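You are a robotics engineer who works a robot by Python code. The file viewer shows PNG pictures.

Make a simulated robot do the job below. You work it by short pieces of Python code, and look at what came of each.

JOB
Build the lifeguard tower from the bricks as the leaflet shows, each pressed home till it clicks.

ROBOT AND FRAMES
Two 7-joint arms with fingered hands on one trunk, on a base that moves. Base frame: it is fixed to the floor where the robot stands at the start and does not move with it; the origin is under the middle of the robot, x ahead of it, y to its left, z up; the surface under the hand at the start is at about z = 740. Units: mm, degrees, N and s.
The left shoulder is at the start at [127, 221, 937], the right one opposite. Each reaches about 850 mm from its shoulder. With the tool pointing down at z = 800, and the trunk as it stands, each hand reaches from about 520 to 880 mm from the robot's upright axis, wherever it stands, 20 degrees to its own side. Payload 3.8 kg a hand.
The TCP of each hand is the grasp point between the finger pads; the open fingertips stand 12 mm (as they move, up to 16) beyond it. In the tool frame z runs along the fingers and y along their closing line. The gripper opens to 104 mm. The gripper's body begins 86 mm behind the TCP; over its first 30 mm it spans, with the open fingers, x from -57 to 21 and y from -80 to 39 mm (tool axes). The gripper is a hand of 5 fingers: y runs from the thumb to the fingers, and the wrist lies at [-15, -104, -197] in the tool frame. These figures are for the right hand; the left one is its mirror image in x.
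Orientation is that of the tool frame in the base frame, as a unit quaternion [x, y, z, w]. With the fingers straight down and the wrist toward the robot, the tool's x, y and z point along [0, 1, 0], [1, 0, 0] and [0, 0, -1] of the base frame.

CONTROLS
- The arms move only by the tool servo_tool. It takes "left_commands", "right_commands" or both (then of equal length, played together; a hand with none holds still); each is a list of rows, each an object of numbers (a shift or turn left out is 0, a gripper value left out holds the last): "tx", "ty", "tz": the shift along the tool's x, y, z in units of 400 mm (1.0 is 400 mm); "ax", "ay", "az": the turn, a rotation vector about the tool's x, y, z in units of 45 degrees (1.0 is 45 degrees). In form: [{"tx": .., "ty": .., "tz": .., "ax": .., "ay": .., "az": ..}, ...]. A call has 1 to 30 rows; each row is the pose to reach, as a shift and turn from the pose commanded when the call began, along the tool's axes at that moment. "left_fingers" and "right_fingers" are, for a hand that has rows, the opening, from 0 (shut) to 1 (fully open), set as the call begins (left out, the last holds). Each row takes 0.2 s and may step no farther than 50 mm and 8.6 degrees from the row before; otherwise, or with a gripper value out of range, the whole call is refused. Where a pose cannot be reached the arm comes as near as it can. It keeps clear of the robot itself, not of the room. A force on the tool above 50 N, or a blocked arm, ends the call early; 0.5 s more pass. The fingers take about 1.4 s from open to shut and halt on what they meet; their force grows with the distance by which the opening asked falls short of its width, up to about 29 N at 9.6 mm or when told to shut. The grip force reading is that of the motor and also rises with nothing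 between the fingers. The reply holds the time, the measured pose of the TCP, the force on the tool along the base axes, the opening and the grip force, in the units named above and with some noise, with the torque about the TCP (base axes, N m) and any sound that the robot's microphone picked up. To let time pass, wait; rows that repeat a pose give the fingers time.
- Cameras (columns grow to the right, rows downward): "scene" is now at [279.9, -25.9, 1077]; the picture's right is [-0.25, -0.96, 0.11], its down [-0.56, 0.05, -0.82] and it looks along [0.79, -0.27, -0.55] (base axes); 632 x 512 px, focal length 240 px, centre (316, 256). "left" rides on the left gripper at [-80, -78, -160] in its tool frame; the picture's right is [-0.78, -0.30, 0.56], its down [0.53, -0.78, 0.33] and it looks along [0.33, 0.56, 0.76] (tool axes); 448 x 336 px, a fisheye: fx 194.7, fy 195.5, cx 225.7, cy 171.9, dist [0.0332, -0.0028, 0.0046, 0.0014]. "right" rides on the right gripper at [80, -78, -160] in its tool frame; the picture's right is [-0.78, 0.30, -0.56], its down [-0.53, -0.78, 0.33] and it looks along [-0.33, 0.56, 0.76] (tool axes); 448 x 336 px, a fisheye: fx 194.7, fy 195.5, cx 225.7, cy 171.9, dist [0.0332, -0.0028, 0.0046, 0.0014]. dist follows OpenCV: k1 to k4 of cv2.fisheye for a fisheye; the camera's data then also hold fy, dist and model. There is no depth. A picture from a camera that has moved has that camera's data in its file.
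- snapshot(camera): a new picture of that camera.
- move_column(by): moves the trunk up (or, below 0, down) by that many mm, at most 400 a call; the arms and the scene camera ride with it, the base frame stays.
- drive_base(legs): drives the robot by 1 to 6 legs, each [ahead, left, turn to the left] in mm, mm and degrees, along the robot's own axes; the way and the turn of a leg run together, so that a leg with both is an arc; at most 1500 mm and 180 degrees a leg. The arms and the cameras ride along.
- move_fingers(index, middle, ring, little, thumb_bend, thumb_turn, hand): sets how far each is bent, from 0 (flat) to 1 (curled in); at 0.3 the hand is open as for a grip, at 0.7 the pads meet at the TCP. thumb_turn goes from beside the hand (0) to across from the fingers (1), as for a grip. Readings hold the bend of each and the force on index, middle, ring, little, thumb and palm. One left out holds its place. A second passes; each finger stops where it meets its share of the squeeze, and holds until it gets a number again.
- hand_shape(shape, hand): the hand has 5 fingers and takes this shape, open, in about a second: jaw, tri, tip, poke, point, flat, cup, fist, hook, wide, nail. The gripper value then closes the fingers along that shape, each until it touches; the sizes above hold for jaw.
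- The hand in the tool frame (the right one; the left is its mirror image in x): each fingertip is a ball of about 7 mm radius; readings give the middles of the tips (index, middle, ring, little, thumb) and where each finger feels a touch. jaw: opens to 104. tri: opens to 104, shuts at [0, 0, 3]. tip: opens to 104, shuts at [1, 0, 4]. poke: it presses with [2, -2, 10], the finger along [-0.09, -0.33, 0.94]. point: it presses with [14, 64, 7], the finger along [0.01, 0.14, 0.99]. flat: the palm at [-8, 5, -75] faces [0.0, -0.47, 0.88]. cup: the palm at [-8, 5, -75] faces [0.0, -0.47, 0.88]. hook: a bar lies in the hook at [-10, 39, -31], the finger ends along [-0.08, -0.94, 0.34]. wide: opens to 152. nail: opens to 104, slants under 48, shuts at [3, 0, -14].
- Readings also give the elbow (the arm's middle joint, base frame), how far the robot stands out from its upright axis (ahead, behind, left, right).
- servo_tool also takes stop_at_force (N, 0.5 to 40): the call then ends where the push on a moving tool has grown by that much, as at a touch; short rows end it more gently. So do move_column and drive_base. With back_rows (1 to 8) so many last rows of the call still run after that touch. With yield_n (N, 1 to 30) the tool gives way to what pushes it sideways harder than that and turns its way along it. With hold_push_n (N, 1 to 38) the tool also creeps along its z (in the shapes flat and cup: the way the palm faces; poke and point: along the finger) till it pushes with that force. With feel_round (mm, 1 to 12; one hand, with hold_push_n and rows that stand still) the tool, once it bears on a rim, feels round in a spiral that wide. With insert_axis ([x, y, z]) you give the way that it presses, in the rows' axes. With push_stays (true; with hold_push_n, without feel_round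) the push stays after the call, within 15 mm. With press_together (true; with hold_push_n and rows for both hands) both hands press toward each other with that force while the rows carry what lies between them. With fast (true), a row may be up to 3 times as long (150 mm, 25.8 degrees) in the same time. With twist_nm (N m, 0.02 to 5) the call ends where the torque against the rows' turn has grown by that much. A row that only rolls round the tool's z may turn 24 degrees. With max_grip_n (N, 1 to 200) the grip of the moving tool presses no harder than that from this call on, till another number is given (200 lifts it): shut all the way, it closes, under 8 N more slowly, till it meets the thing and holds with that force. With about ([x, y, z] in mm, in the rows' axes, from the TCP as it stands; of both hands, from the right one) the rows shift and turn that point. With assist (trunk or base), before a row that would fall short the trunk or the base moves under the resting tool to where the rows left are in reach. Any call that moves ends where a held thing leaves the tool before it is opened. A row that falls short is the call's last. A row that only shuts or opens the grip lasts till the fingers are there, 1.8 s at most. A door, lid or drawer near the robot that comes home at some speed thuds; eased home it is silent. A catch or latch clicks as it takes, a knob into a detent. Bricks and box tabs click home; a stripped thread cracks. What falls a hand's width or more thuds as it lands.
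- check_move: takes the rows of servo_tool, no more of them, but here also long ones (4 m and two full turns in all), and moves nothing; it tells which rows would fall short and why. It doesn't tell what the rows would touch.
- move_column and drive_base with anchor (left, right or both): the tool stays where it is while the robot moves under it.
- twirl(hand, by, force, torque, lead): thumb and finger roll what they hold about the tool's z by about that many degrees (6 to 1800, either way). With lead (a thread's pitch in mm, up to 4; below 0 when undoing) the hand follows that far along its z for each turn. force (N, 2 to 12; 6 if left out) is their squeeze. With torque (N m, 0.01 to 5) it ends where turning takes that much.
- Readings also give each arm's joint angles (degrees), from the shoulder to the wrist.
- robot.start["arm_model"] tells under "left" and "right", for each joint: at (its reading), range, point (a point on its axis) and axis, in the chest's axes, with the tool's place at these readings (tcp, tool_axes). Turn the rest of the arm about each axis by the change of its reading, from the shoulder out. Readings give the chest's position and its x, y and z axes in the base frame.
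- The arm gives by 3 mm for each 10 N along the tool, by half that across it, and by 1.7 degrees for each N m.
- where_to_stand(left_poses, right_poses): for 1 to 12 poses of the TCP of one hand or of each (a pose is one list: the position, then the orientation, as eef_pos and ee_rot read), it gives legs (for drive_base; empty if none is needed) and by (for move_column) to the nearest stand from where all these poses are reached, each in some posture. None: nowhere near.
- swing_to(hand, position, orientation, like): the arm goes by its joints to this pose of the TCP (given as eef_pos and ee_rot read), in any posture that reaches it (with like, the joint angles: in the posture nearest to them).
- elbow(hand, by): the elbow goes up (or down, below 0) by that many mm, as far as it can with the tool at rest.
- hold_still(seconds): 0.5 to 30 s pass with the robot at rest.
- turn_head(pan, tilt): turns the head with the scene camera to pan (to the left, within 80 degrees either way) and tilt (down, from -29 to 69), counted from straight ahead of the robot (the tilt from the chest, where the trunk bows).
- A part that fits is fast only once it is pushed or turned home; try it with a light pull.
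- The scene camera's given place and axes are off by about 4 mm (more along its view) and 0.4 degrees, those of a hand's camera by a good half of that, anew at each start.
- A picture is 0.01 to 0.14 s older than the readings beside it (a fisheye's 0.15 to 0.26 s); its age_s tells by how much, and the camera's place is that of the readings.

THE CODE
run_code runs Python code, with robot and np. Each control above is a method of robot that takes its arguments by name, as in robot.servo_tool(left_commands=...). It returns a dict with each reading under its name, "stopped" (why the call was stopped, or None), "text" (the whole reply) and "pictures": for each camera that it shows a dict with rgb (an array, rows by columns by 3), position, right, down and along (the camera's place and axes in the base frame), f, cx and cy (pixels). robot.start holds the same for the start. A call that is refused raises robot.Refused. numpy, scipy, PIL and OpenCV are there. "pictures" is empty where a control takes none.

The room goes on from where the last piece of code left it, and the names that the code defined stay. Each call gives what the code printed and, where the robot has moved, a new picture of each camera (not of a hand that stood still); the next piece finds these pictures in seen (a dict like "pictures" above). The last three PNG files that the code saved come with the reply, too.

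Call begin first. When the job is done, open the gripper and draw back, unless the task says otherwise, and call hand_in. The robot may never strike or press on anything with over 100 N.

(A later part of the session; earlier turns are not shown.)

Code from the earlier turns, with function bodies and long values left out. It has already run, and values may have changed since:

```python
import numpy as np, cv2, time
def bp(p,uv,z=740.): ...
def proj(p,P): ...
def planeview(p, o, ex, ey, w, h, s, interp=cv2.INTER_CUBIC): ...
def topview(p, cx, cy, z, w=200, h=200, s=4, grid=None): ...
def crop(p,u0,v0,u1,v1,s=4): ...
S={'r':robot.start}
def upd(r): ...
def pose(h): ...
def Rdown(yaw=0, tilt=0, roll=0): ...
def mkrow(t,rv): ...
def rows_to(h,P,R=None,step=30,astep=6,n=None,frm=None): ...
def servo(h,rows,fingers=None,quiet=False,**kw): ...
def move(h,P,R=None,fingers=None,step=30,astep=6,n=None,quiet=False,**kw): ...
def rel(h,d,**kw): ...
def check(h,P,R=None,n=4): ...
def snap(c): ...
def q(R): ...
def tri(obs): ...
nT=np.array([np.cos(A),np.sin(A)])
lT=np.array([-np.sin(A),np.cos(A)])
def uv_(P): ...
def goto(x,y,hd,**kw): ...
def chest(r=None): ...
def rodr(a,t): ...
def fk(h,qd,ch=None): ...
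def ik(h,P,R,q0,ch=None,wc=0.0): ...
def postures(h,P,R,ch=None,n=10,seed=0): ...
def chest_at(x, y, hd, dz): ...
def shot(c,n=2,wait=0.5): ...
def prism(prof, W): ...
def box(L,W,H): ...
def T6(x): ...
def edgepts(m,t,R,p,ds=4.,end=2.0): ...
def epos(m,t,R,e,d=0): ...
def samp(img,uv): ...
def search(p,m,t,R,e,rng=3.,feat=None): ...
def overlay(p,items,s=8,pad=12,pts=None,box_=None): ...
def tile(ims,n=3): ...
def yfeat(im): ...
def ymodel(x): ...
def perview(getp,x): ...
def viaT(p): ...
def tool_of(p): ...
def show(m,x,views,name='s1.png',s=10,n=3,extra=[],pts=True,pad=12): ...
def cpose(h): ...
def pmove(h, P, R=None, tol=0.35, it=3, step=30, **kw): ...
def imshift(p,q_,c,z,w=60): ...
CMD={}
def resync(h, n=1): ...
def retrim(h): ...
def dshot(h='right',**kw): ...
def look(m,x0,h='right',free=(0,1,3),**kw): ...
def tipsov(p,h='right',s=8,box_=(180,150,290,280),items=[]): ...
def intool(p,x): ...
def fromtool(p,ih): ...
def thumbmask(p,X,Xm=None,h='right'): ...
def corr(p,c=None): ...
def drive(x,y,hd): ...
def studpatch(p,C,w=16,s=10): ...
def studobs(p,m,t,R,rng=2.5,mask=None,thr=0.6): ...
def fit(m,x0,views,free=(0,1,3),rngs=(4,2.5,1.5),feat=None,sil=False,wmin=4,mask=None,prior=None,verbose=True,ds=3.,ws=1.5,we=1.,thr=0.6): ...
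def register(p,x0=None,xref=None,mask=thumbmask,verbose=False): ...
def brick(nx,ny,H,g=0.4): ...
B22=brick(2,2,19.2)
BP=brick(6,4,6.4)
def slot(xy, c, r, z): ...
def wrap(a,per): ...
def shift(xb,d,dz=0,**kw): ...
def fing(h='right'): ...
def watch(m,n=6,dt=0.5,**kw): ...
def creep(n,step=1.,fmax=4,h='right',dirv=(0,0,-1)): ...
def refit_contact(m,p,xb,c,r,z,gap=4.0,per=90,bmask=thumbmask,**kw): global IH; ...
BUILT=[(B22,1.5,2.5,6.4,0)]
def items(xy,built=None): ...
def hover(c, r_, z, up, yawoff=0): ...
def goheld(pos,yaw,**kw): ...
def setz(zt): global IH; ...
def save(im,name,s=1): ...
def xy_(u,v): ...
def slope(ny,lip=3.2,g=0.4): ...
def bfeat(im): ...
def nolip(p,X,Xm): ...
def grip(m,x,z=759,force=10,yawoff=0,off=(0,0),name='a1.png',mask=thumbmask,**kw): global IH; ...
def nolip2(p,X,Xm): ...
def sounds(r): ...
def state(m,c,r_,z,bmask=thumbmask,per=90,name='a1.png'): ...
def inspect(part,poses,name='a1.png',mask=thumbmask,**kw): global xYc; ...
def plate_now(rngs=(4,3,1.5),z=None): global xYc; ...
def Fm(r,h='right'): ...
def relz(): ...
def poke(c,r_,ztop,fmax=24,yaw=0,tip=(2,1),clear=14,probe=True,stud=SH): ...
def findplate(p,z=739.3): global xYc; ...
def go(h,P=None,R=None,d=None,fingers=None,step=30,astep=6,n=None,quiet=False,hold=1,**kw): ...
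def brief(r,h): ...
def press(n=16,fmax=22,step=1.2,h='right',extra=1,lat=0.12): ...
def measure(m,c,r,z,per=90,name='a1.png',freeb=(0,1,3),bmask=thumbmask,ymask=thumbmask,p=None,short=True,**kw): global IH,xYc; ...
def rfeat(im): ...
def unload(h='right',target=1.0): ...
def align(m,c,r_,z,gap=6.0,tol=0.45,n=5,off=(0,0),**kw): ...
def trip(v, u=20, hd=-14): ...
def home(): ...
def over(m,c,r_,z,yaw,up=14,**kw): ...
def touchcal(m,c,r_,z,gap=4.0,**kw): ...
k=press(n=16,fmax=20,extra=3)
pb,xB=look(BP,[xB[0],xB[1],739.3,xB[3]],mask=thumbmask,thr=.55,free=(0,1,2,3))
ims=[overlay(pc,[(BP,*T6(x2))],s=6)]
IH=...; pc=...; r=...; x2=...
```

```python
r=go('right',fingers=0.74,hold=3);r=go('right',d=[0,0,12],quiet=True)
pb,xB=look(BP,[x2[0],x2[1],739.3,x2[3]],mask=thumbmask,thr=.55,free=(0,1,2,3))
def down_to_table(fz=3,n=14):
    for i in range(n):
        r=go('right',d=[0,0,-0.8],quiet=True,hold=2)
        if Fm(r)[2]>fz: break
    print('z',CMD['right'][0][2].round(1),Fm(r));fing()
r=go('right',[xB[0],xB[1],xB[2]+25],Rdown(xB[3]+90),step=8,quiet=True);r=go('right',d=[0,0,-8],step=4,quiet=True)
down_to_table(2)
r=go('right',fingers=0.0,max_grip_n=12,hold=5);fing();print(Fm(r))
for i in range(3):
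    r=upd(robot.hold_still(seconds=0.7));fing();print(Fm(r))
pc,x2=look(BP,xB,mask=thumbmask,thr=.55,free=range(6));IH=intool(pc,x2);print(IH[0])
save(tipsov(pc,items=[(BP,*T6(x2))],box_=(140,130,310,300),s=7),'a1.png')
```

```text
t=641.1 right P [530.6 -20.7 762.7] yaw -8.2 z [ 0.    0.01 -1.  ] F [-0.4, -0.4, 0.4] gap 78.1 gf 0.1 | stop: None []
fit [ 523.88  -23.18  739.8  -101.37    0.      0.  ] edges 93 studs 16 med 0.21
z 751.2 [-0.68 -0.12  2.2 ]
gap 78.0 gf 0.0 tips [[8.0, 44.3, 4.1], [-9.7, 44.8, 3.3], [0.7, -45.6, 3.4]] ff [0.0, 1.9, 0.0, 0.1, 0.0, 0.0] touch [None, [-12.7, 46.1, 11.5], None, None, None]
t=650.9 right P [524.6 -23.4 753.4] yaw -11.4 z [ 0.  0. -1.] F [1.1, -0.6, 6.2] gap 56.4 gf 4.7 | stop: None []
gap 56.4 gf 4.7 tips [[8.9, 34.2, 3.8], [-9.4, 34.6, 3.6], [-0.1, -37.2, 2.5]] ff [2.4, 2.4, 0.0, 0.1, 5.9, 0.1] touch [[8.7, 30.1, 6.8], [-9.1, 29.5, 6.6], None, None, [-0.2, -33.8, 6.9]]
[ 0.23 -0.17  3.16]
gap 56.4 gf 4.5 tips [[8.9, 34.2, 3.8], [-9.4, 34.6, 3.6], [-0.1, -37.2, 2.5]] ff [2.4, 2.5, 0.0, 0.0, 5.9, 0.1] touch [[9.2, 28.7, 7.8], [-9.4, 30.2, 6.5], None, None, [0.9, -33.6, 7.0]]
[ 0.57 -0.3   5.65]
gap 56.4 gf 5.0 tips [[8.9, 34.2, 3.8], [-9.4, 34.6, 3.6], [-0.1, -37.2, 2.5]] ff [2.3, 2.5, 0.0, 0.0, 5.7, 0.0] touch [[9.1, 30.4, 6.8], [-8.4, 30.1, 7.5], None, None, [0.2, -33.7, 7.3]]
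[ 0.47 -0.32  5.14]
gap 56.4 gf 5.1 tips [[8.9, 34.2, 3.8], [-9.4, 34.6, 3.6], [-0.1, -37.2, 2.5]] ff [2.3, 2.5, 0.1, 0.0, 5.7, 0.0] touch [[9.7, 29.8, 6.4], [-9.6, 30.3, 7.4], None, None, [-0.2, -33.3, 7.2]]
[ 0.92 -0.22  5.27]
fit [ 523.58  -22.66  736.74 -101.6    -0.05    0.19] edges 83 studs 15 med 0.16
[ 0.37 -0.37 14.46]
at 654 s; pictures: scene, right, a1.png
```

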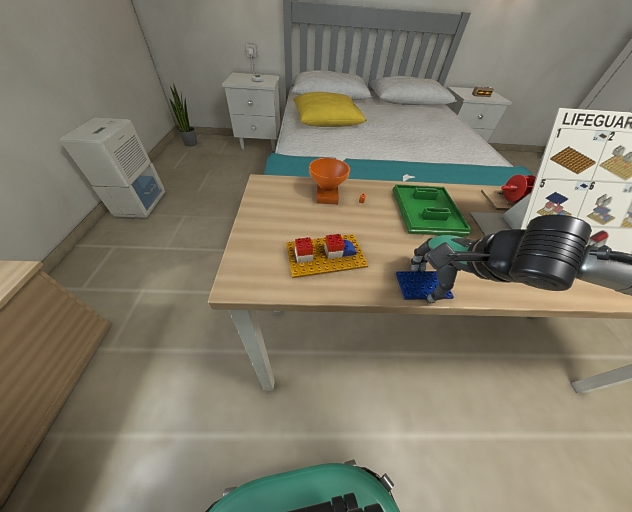

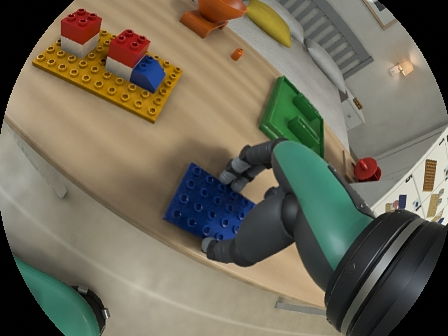

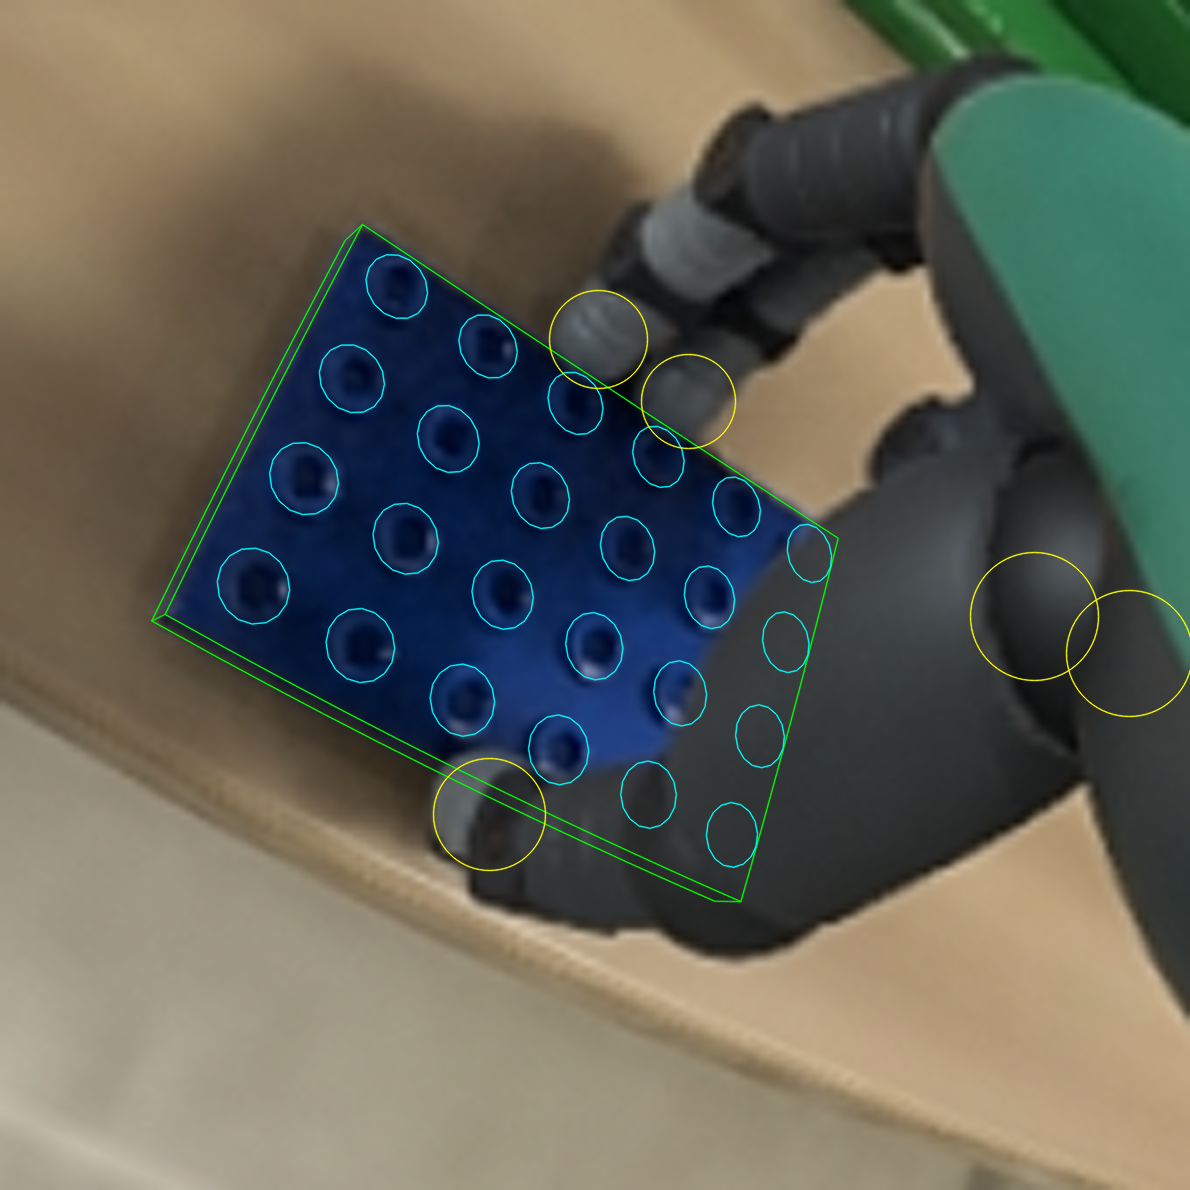

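```python
r=go('right',fingers=0.72,hold=3,quiet=True)
down_to_table(11,n=12)
r=go('right',fingers=0.0,max_grip_n=8,hold=6);fing();print(Fm(r))
r=upd(robot.hold_still(seconds=1.5));fing();print(Fm(r))
pc=shot('right');x2=fit(BP,fromtool(pc,IH),[pc],free=range(6),mask=thumbmask,thr=.55,rngs=(4,3,2,1.5));IH=intool(pc,x2);print(IH[0])
for i in range(6):
    r=go('right',d=[0,0,2],quiet=True,hold=2);print(Fm(r),end=' ');fing()
    if r['right_finger_gap']<55: break
pc=shot('right');x2=fit(BP,fromtool(pc,IH),[pc],free=range(6),mask=thumbmask,thr=.55,rngs=(5,3,2,1.5));IH=intool(pc,x2);print(IH[0])
save(tipsov(pc,items=[(BP,*T6(x2))],box_=(140,130,310,300),s=7),'a1.png')
```

```text
z 745.6 [-1.57 -0.01 11.24]
gap 72.6 gf 0.1 tips [[7.4, 43.7, 3.9], [-8.9, 43.6, 3.9], [0.0, -44.7, 3.5]] ff [0.1, 8.6, 0.0, 0.0, 1.4, 0.0] touch [None, [-10.4, 45.3, 11.7], None, None, [3.5, -51.4, 10.9]]
t=663.6 right P [526.3 -22.3 750.7] yaw -11.6 z [ 0.01  0.   -1.  ] F [3.4, -0.1, 11.7] gap 61.4 gf 0.1 | stop: None []
gap 61.4 gf 0.1 tips [[9.1, 35.7, 4.2], [-9.4, 35.7, 3.8], [0.5, -41.5, 2.4]] ff [0.4, 6.5, 0.1, 0.0, 5.7, 0.0] touch [[12.8, 39.1, 11.9], [-11.3, 35.5, 11.3], None, None, [4.8, -45.5, 11.4]]
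[ 0.54  0.05 11.62]
gap 58.5 gf 5.0 tips [[8.0, 35.0, 4.2], [-7.8, 34.5, 3.1], [-0.3, -39.2, 3.0]] ff [2.3, 6.7, 0.0, 0.1, 11.5, 0.0] touch [[9.2, 30.0, 6.4], [-9.6, 32.1, 8.2], None, None, [2.5, -39.3, 8.7]]
[ 0.91  0.01 12.82]
fit [ 523.4   -22.27  738.87 -100.82   -0.27    0.04] edges 84 studs 15 med 0.15
[ 0.42 -1.49 12.4 ]
[ 0.52 -1.1   8.73] gap 58.5 gf 6.1 tips [[8.0, 35.0, 4.2], [-9.1, 34.8, 4.0], [-0.3, -39.2, 3.0]] ff [2.0, 5.5, 0.1, 0.1, 8.3, 0.0] touch [[8.2, 30.5, 6.3], [-10.5, 30.8, 8.7], None, None, [1.2, -37.5, 8.7]]
[0.54 0.58 4.62] gap 58.2 gf 4.8 tips [[8.0, 35.0, 4.2], [-8.4, 35.1, 4.7], [-0.3, -39.2, 3.0]] ff [2.4, 4.5, 0.0, 0.0, 5.0, 0.0] touch [[7.6, 30.4, 5.5], [-8.8, 30.7, 6.7], None, None, [-0.2, -34.0, 5.4]]
[1.28 0.14 2.55] gap 56.9 gf 5.4 tips [[8.0, 35.0, 4.2], [-9.2, 33.4, 3.2], [-0.3, -39.2, 3.0]] ff [2.1, 3.0, 0.0, 0.1, 4.1, 0.0] touch [[7.6, 29.5, 5.9], [-9.2, 30.8, 6.3], None, None, [-0.6, -34.3, 5.9]]
[-0.08 -0.18  3.64] gap 50.9 gf 5.7 tips [[9.0, 32.3, 4.6], [-9.1, 30.6, 3.2], [-0.2, -33.8, 2.8]] ff [1.5, 2.2, 0.1, 0.0, 4.7, 0.0] touch [[8.5, 27.0, 7.0], [-9.3, 28.5, 9.6], None, None, [0.0, -32.8, 8.8]]
fit [ 522.65  -23.28  738.54 -101.23   -0.48    0.38] edges 85 studs 14 med 0.20
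[ 0.02 -2.15 17.12]
at 669 s; pictures: scene, right, a1.png
```

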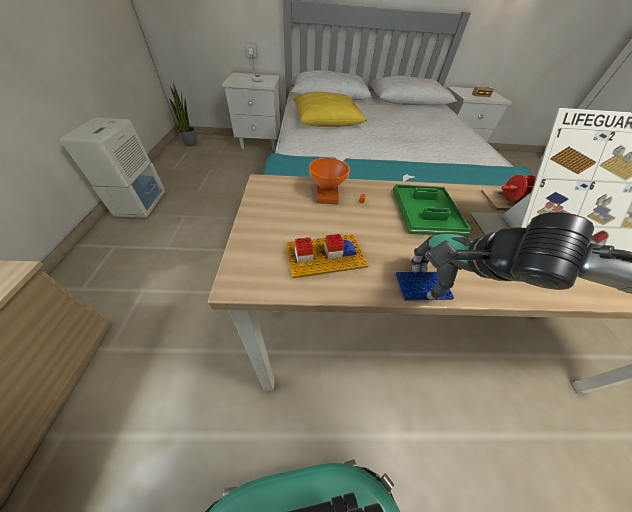

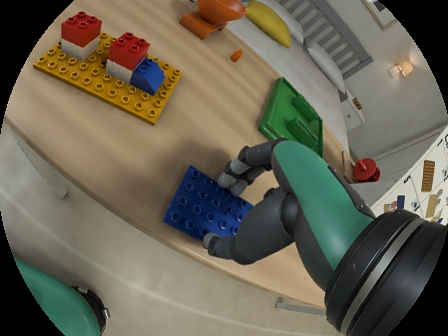

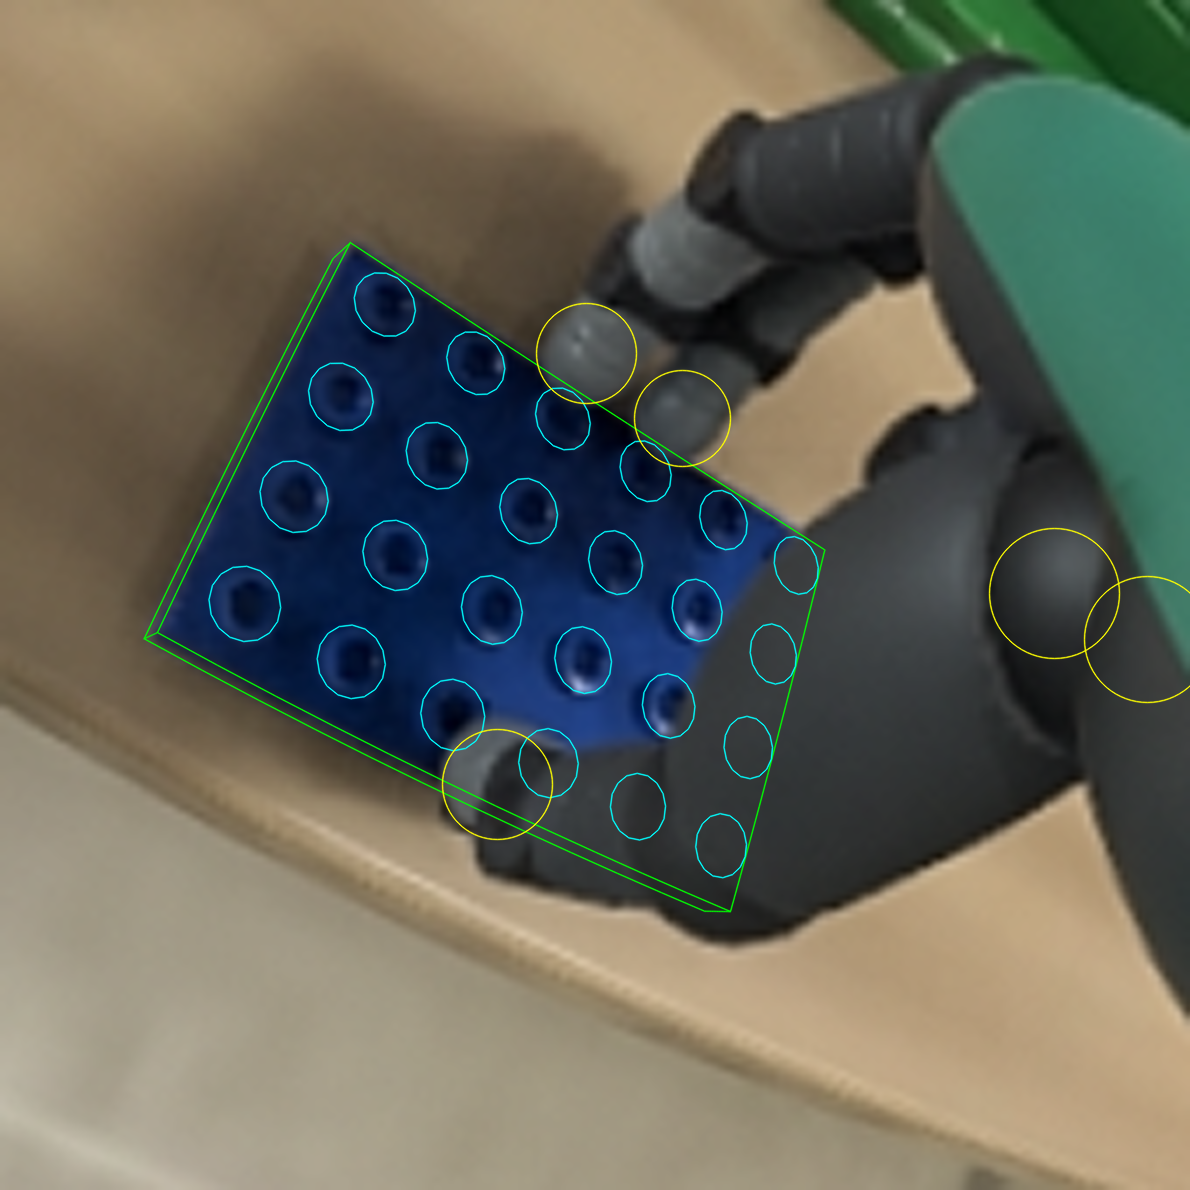

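```python
r=go('right',fingers=0.74,hold=3,quiet=True);r=go('right',d=[0,0,25],step=10,quiet=True);resync('right')
pb,xB=look(BP,[x2[0],x2[1],739.3,x2[3]],mask=thumbmask,thr=.55,free=(0,1,2,3))
def uvview(p,u,v,z,w=200,h=120,s=6,grid=10):
    o=np.r_[xy_(u+h/2,v+w/2),z]; im=planeview(corr(p),o,np.r_[-lT,0],np.r_[-nT,0],w,h,s).copy()
    for uu in np.arange(np.ceil((u-h/2)/grid)*grid,u+h/2,grid):
        j=int(round((u+h/2-uu)*s)); cv2.line(im,(0,j),(25,j),(0,255,255),1); cv2.line(im,(im.shape[1]//2,j),(im.shape[1]//2+25,j),(0,255,255),1);cv2.line(im,(im.shape[1]-25,j),(im.shape[1],j),(0,255,255),1);cv2.putText(im,'%d'%uu,(28,j+4),0,0.45,(0,255,255),1)
    for vv in np.arange(np.ceil((v-w/2)/20)*20,v+w/2,20):
        i=int(round((v+w/2-vv)*s)); cv2.line(im,(i,0),(i,15),(0,255,255),1); cv2.putText(im,'%d'%vv,(i+2,26),0,0.45,(0,255,255),1)
    return im
print(uv_(xB))
r=go('right',[470,-80,800],Rdown(-11),quiet=True);pe=dshot();xe=fit(BP,xB,[pe],mask=thumbmask,thr=.55,free=(0,1,2,3))
save(np.vstack([uvview(pb,480,150,xB[2],w=260,h=100),uvview(pe,480,150,xe[2],w=260,h=100)]),'a1.png')
```

```text
fit [ 522.3   -22.03  739.01 -101.16    0.      0.  ] edges 101 studs 19 med 0.14
[512.11 104.98]
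fit [ 523.39  -20.06  738.58 -101.1     0.      0.  ] edges 107 studs 24 med 0.12
at 674 s; pictures: scene, right, a1.png
```

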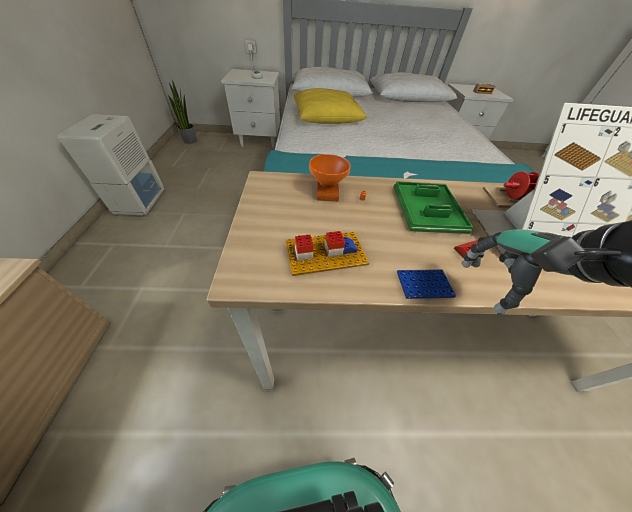

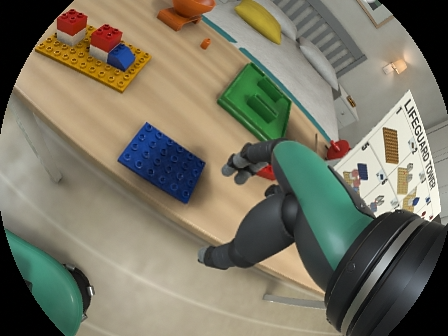

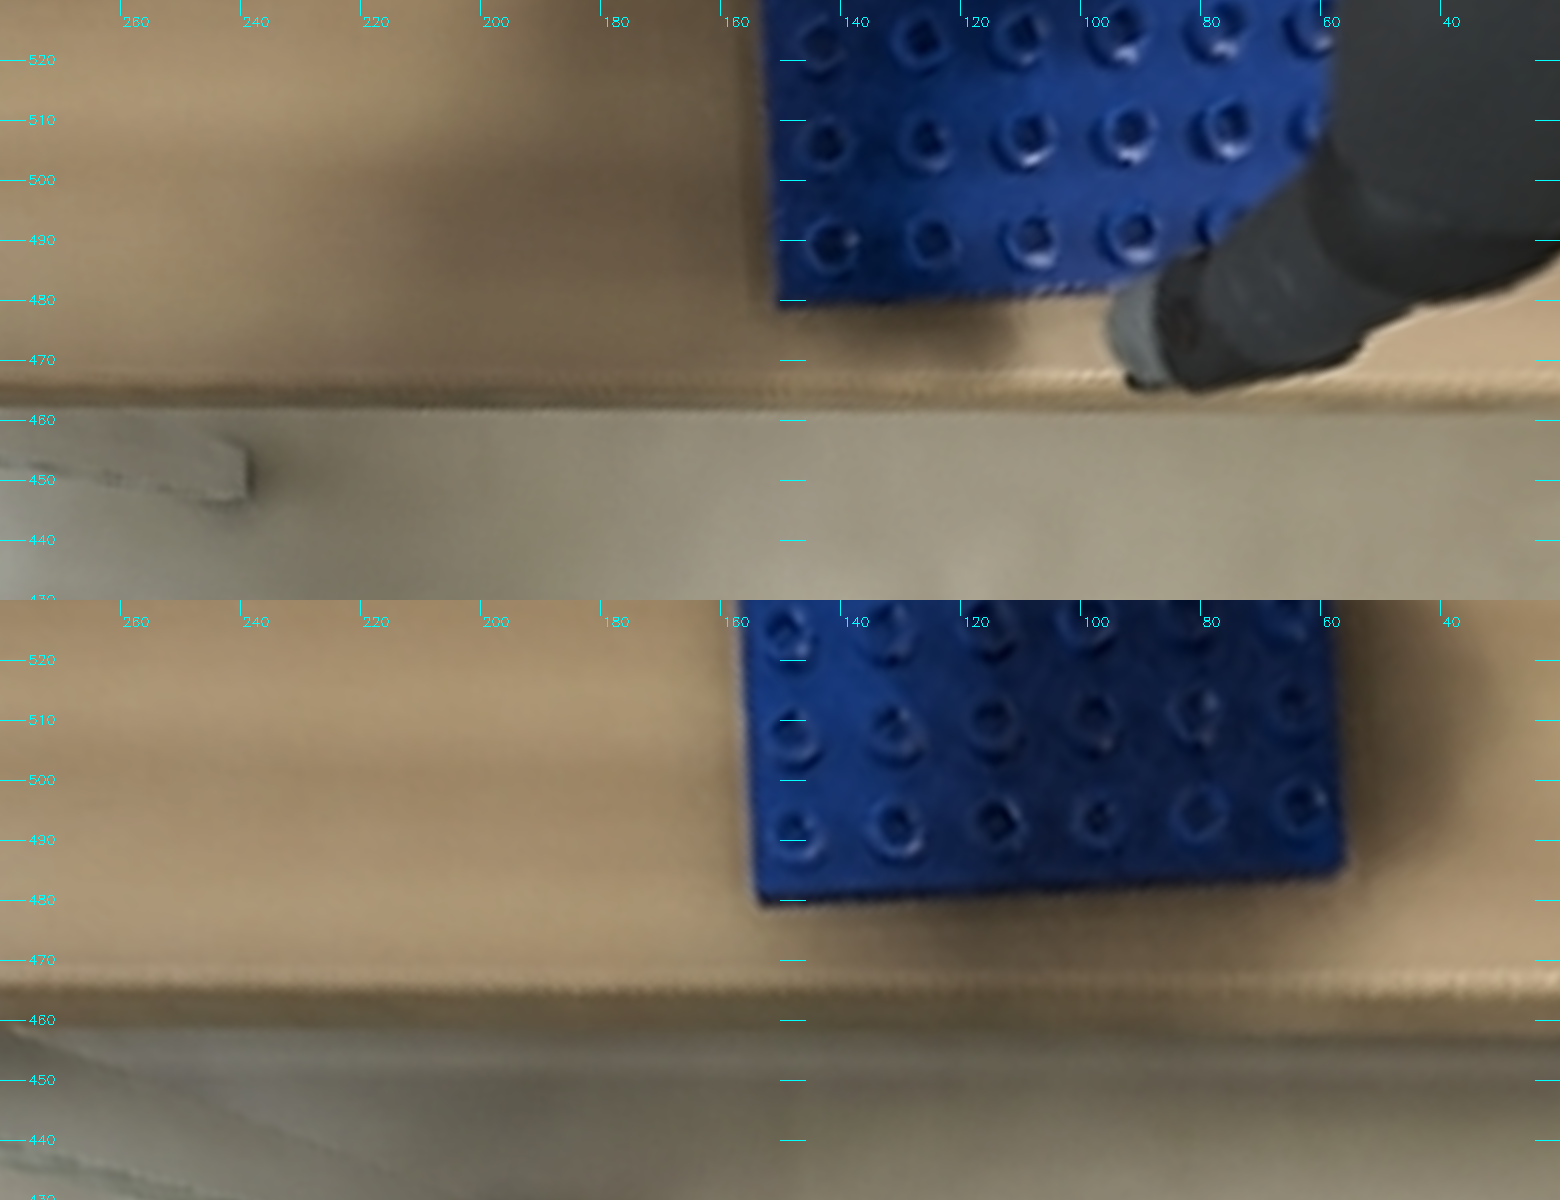

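```python
r=go('right',[xB[0],xB[1],790],Rdown(xB[3]+90),quiet=True);r=go('right',d=[0,0,-25],step=10,quiet=True)
pb,xB=look(BP,xB,mask=thumbmask,thr=.55,free=(0,1,2,3))
r=go('right',[xB[0],xB[1],xB[2]+17],Rdown(xB[3]+90),step=4,quiet=True)
down_to_table(3)
r=go('right',fingers=0.0,max_grip_n=5,hold=6);r=upd(robot.hold_still(seconds=1.5));fing();print(Fm(r))
pc=shot('right');x2=fit(BP,xB,[pc],free=range(6),mask=thumbmask,thr=.55,rngs=(4,3,2,1.5));IH=intool(pc,x2);print(IH[0])
def track(m,name='a1.png',**kw):
    global IH
    pc=shot('right');x=fit(m,fromtool(pc,IH),[pc],free=range(6),mask=thumbmask,thr=.55,rngs=(5,3,2,1.5),**kw);IH=intool(pc,x);print('   ih',IH[0],'uv',uv_(x),'F',Fm(S['r']),'gap',S['r']['right_finger_gap'],S['r']['right_finger forces'])
    save(tipsov(pc,items=[(m,*T6(x))],box_=(140,130,310,300),s=6),name); return x
for y in (10,35,57,76):
    r=go('right',R=Rdown(y),astep=4,hold=2,quiet=True); x2=track(BP)
    if r['right_finger_gap']<50 or Fm(r)[2]>12: break
```

```text
fit [ 521.96  -20.3   739.2  -101.      0.      0.  ] edges 101 studs 18 med 0.17
z 749.8 [-0.6  -0.13  3.51]
gap 77.0 gf 0.0 tips [[8.9, 44.4, 4.9], [-8.9, 45.3, 4.2], [0.2, -47.6, 2.7]] ff [0.1, 3.4, 0.0, 0.0, 0.1, 0.0] touch [None, [-10.2, 46.1, 12.1], None, None, None]
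t=685.9 right P [522.9 -21.  751.8] yaw -11.1 z [-0.   -0.01 -1.  ] F [-1.1, -0.2, 4.6] gap 59.2 gf 4.8 | stop: None []
gap 59.1 gf 5.0 tips [[8.6, 37.4, 4.1], [-8.5, 36.8, 4.2], [-0.2, -37.4, 3.0]] ff [1.7, 3.2, 0.0, 0.1, 4.5, 0.0] touch [[9.0, 31.8, 6.7], [-9.5, 32.9, 8.2], None, None, [-0.6, -32.4, 6.1]]
[-0.47  0.2   3.9 ]
fit [ 521.38  -22.07  738.99 -101.22   -0.19    0.27] edges 79 studs 15 med 0.16
[-0.92  0.51 13.08]
fit [524.58 -20.4  738.66 -82.65   0.08   0.02] edges 73 studs 15 med 0.14
   ih [-1.31  1.17 14.06] uv [513.94 107.11] F [0.06 0.46 5.35] gap 59.9 [2.1, 3.1, 0.1, 0.1, 6.5, 0.0]
fit [525.64 -24.52 738.77 -56.81   0.18  -0.29] edges 75 studs 16 med 0.14
   ih [-1.88  1.34 14.53] uv [515.96 103.38] F [ 0.43 -0.02  2.74] gap 58.6 [1.9, 2.5, 0.1, 0.0, 4.5, 0.0]
fit [523.02 -21.4  738.82 -35.39   0.08  -0.3 ] edges 81 studs 14 med 0.11
   ih [-1.63  0.99 14.01] uv [512.66 105.77] F [-0.37 -0.33  4.14] gap 57.8 [2.6, 2.4, 0.1, 0.0, 4.9, 0.0]
fit [523.47 -20.75 738.55 -18.27  -0.33  -0.63] edges 76 studs 15 med 0.15
   ih [-1.44  0.6  13.24] uv [512.94 106.5 ] F [-0.43 -0.22  4.37] gap 59.2 [2.4, 2.4, 0.0, 0.0, 5.3, 0.1]
at 697 s; pictures: scene, right, a1.png
```

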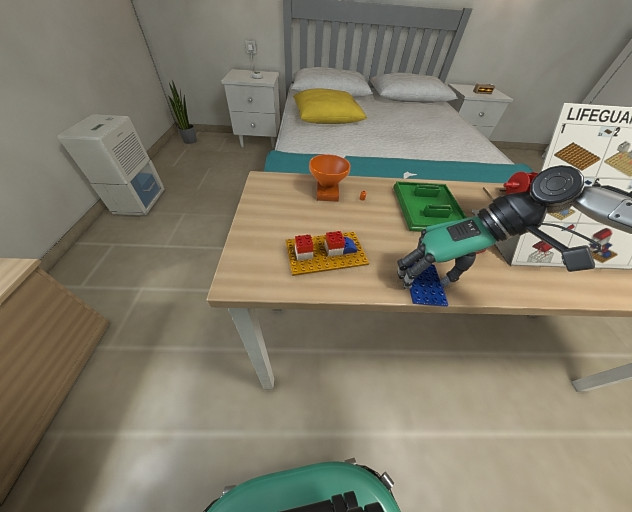

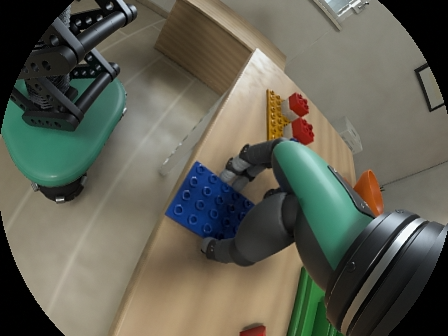

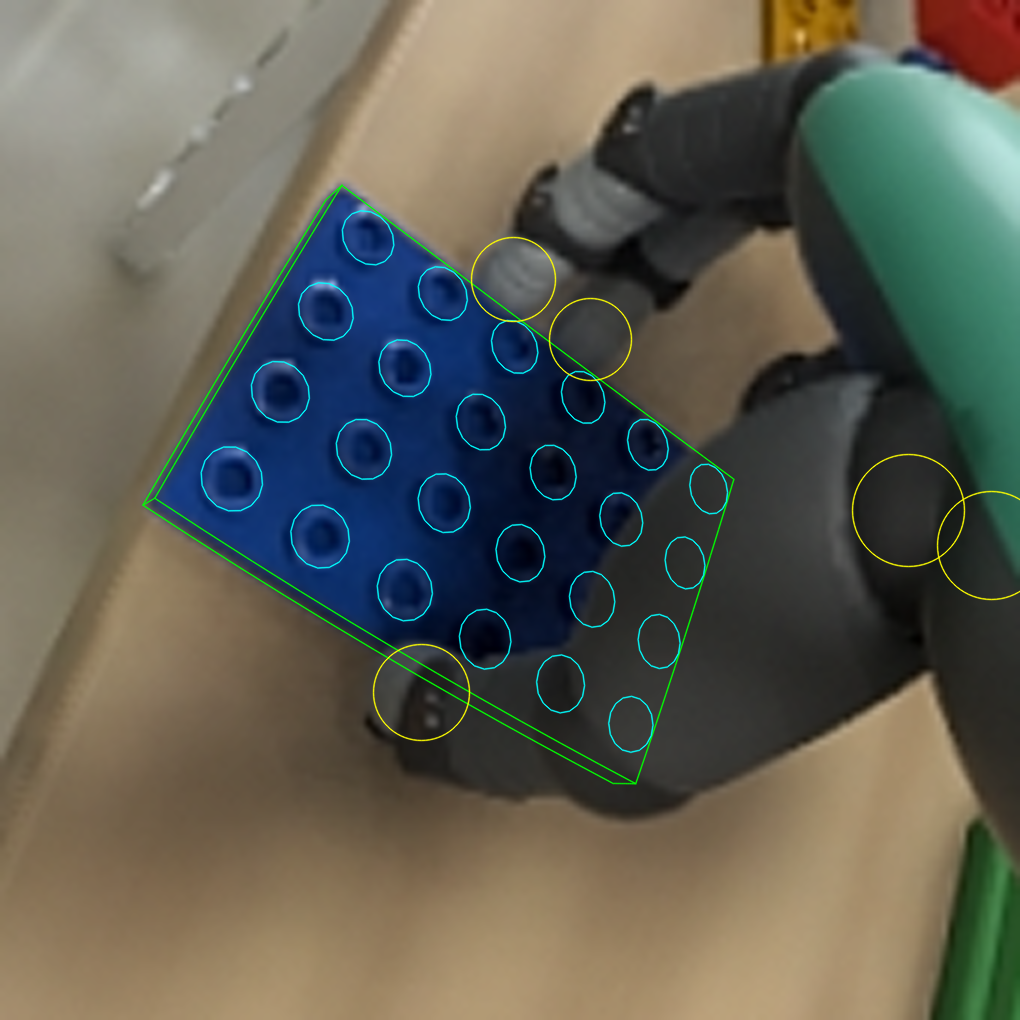

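```python
r=go('right',R=Rdown(79.5),hold=2,quiet=True)
r=go('right',d=np.r_[-20*nT,0],step=4,hold=2,quiet=True); x2=track(BP)
du=uv_(x2)[0]-479.5
r=go('right',d=np.r_[-du*nT,0],step=3,hold=2,quiet=True); x2=track(BP)
save(uvview(shot('right'),480,105,x2[2],w=160,h=130),'a2.png')
```

```text
fit [506.48 -15.27 739.1  -10.67  -0.07  -0.24] edges 75 studs 15 med 0.16
   ih [-3.49  1.05 13.89] uv [495.13 107.71] F [ 1.63 -0.46  4.6 ] gap 60.3 [2.1, 2.6, 0.1, 0.0, 5.3, 0.0]
fit [490.94 -11.2  738.39 -12.58   0.24   0.17] edges 73 studs 14 med 0.20
   ih [-2.68  1.53 14.12] uv [479.07 107.9 ] F [ 1.73 -0.01  4.44] gap 58.0 [2.6, 3.3, 0.1, 0.1, 4.7, 0.0]
at 703 s; pictures: scene, right, a1.png, a2.png
```

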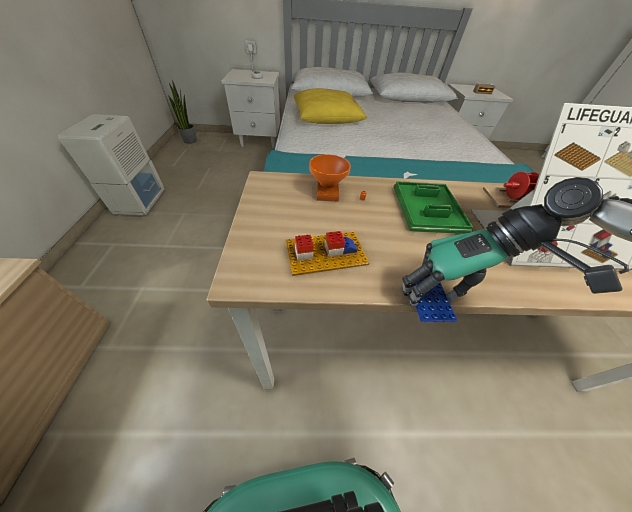

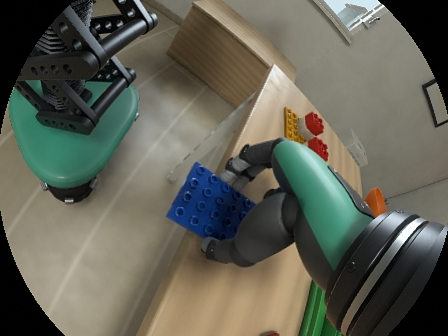

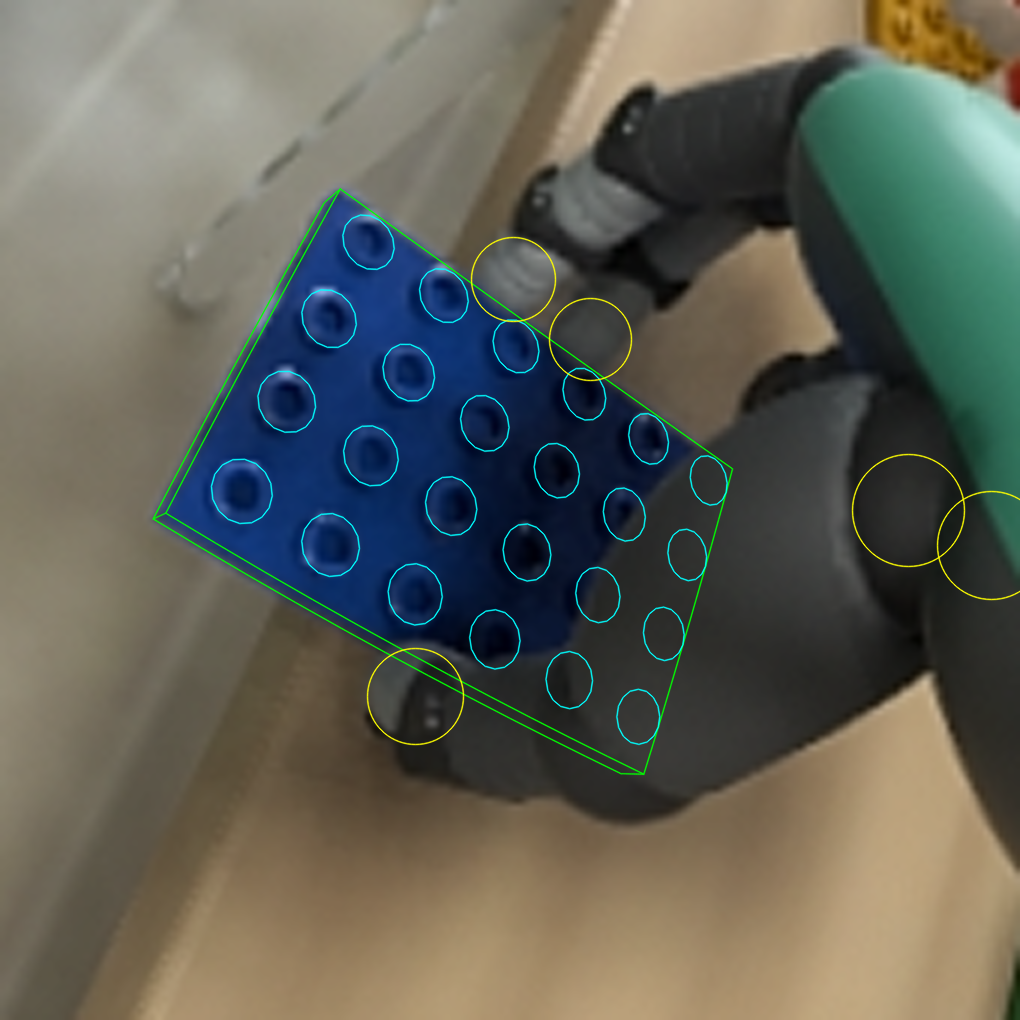

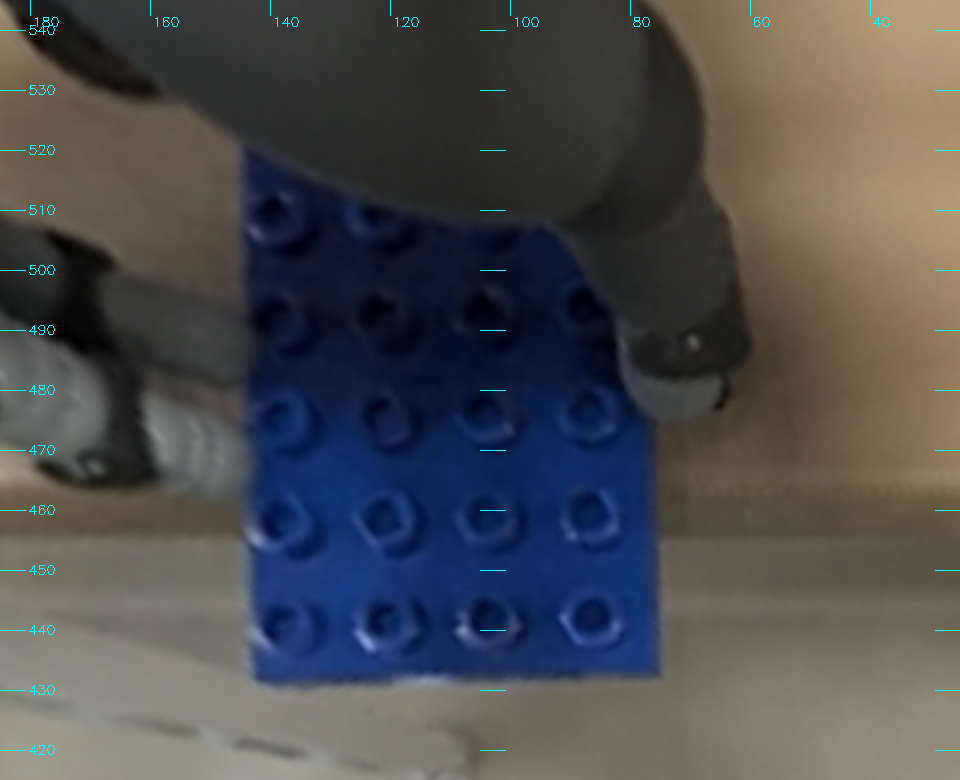

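```python
r=go('right',d=np.r_[-2.5*nT,0],step=3,hold=2,quiet=True); x2=track(BP)
r=go('right',fingers=0.76,hold=3,quiet=True)
r=go('right',d=[0,0,22],step=6,quiet=True);resync('right')
pb,xB=look(BP,[x2[0],x2[1],739.2,x2[3]],mask=thumbmask,thr=.55,free=(0,1,2,3))
R=Rdown(xB[3]+90);P=xB[:3]+R@[31.5,0,0]
r=go('right',P+[0,0,30],R,quiet=True);r=go('right',P+[0,0,20],R,step=5,quiet=True)
pb,xB=look(BP,xB,mask=thumbmask,thr=.55,free=(0,1,2,3));print(intool(pb,xB)[0])
R=Rdown(xB[3]+90);P=xB[:3]+R@[31.5,0,0]
r=go('right',P+[0,0,14],R,step=3,quiet=True)
for i in range(4):
    r=go('right',d=[0,0,-1.5],quiet=True,hold=2);print(Fm(r),r['right_finger forces'])
    if max(r['right_finger forces'])>0.6: break
pb,xB=look(BP,xB,mask=thumbmask,thr=.55,free=(0,1,2,3));IH=intool(pb,xB);print(IH[0])
save(tile([tipsov(pb,items=[(BP,*T6(xB))],box_=(160,130,310,300),s=6),uvview(pb,470,105,xB[2],w=150,h=130)],2),'a1.png')
```

```text
fit [488.43 -12.17 737.47 -12.76  -0.26  -0.07] edges 76 studs 13 med 0.12
   ih [-2.82  1.08 13.75] uv [476.86 106.36] F [ 1.28 -0.18  5.01] gap 58.7 [2.2, 3.5, 0.0, 0.0, 4.9, 0.0]
fit [487.58 -11.93 738.4  -12.5    0.     0.  ] edges 100 studs 18 med 0.17
fit [489.09 -11.68 737.2  -12.83   0.     0.  ] edges 53 studs 8 med 0.12
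[-33.04   0.41  21.02]
[-0.11  0.27 -0.6 ] [0.0, 0.0, 0.0, 0.0, 0.1, 0.0]
[0.41 0.07 0.24] [0.1, 0.0, 0.0, 0.0, 0.0, 0.1]
[0.31 0.43 0.27] [0.0, 0.1, 0.0, 0.0, 0.1, 0.0]
[ 0.04  0.05 -0.2 ] [0.0, 0.1, 0.1, 0.0, 0.0, 0.0]
fit [489.78 -12.32 737.23 -12.52   0.     0.  ] edges 44 studs 7 med 0.15
[-32.36  -0.85   7.79]
at 714 s; pictures: scene, right, a1.png
```

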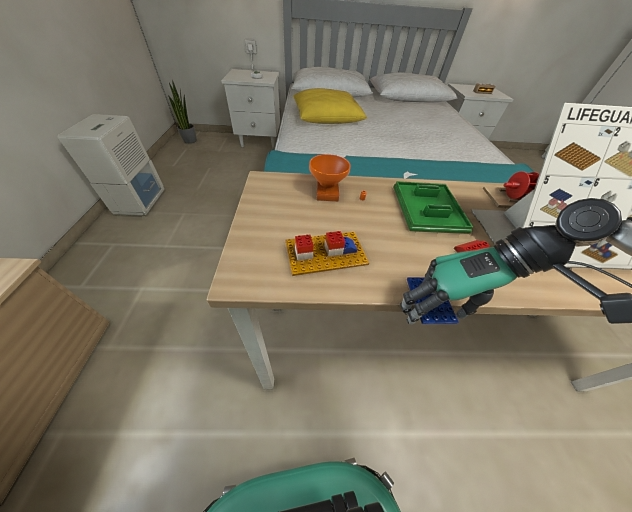

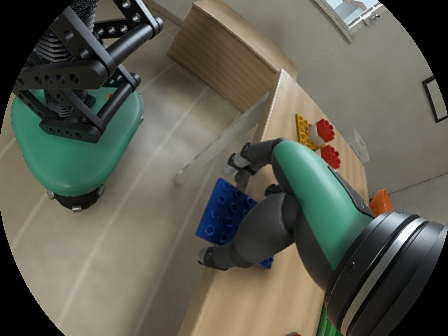

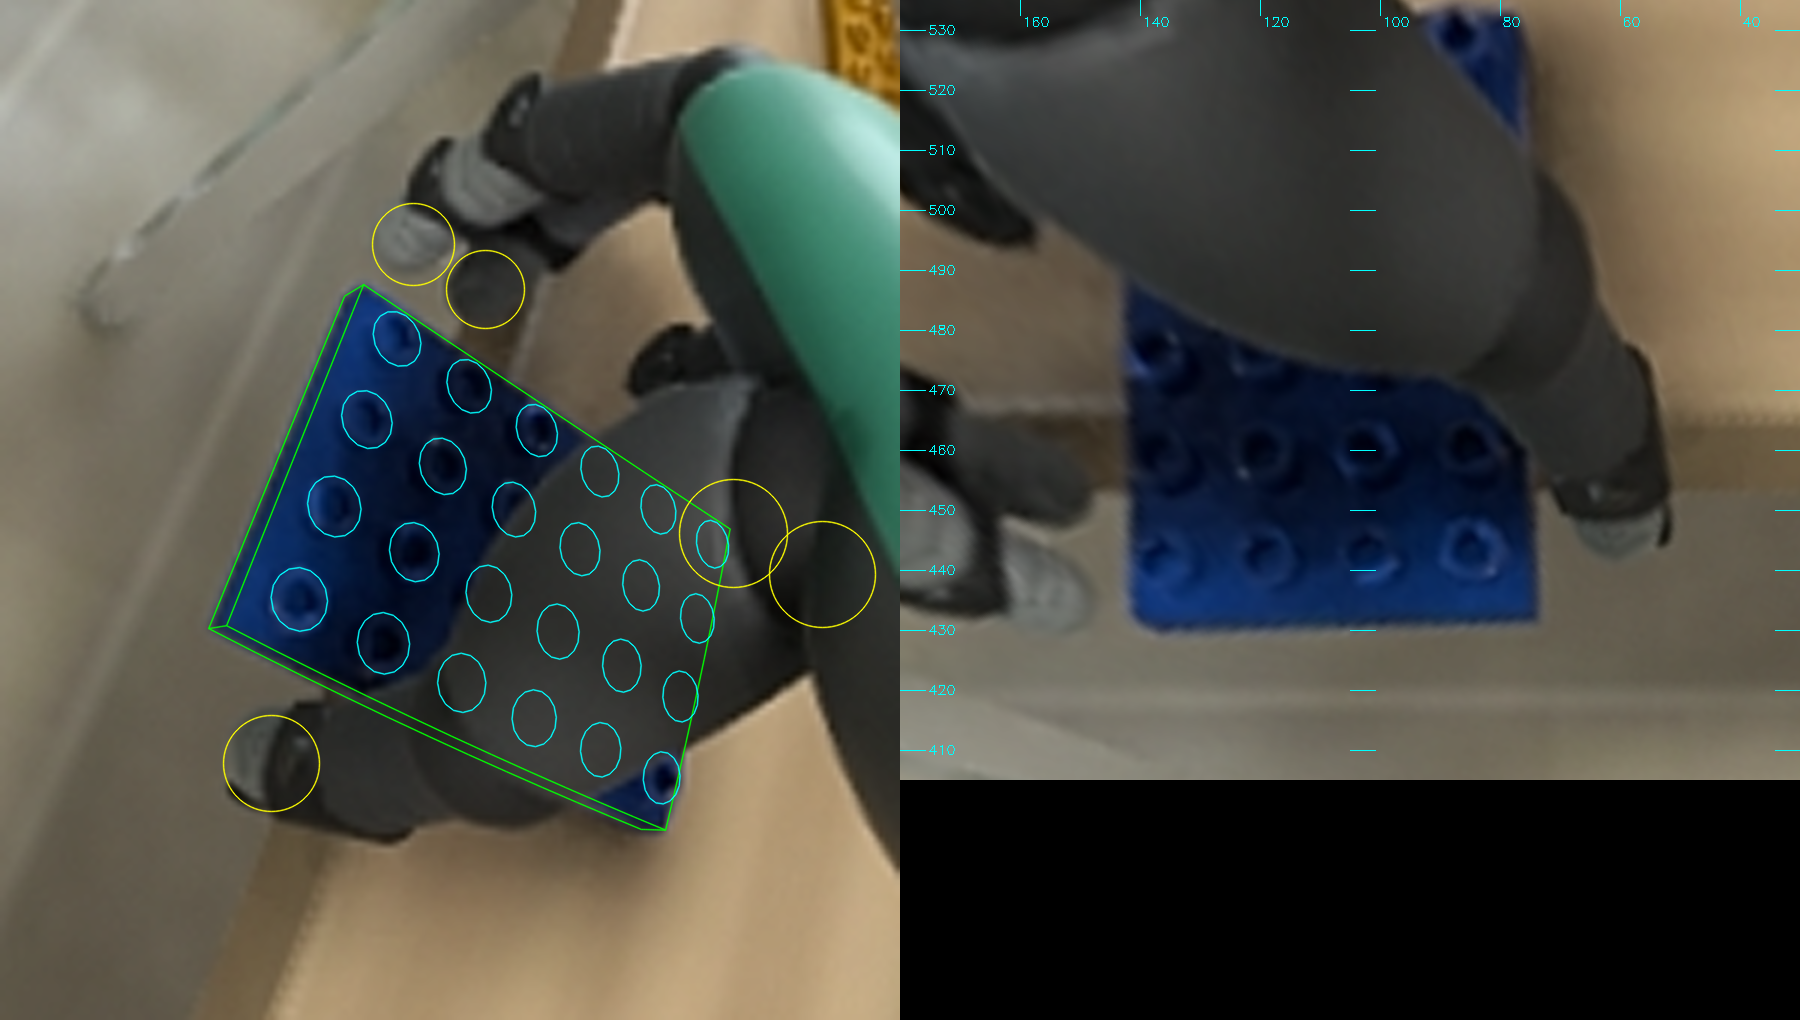

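```python
r=go('right',fingers=0.0,max_grip_n=9,hold=6);r=upd(robot.hold_still(seconds=1.0));fing();x2=track(BP)
for dz in (3,5):
    r=go('right',d=np.r_[0,0,dz],step=2,hold=2,quiet=True);fing();x2=track(BP)
```

```text
t=716.5 right P [457.4  -5.4 746.1] yaw 77.7 z [-0.  0. -1.] F [0.2, 0.6, -0.1] gap 58.7 gf 9.6 | stop: None []
gap 58.7 gf 9.2 tips [[7.9, 36.6, 3.7], [-7.9, 36.1, 3.8], [-0.7, -36.8, 3.4]] ff [3.9, 4.6, 0.0, 0.1, 8.6, 0.0] touch [[9.4, 32.3, 4.1], [-8.1, 31.3, 3.7], None, None, [-0.3, -32.9, 3.0]]
fit [489.66  -9.02 738.73 -13.71   0.18  -0.87] edges 35 studs 6 med 0.09
   ih [-33.14   0.93   7.71] uv [477.29 109.7 ] F [ 0.02 -0.06  0.  ] gap 58.7 [3.8, 4.8, 0.0, 0.0, 8.5, 0.1]
gap 58.7 gf 9.1 tips [[7.9, 36.6, 3.7], [-7.9, 36.1, 3.8], [-0.7, -36.8, 3.4]] ff [4.0, 4.7, 0.0, 0.0, 8.5, 0.1] touch [[8.5, 31.9, 3.8], [-9.3, 31.4, 3.9], None, None, [-0.4, -32.1, 2.6]]
fit [483.28 -17.33 762.37 -14.62  -3.65 -20.25] edges 46 studs 3 med 0.10
   ih [-27.69  -6.87 -14.75] uv [473.12 100.1 ] F [ 0.09 -0.12  0.16] gap 58.6 [3.5, 4.8, 0.0, 0.0, 8.6, 0.1]
gap 58.6 gf 9.0 tips [[9.5, 37.0, 4.1], [-8.6, 38.0, 3.4], [-1.3, -37.2, 3.8]] ff [3.7, 4.9, 0.0, 0.0, 8.5, 0.0] touch [[8.9, 32.4, 3.9], [-7.8, 32.2, 4.0], None, None, [-1.1, -32.0, 2.8]]
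fit [487.01 -15.56 758.28 -15.8   -3.24 -12.17] edges 52 studs 5 med 0.27
   ih [-29.77  -4.3   -5.64] uv [476.31 102.72] F [-0.38 -0.3  -0.28] gap 58.6 [3.8, 4.6, 0.0, 0.0, 8.3, 0.0]
at 721 s; pictures: scene, right, a1.png
```

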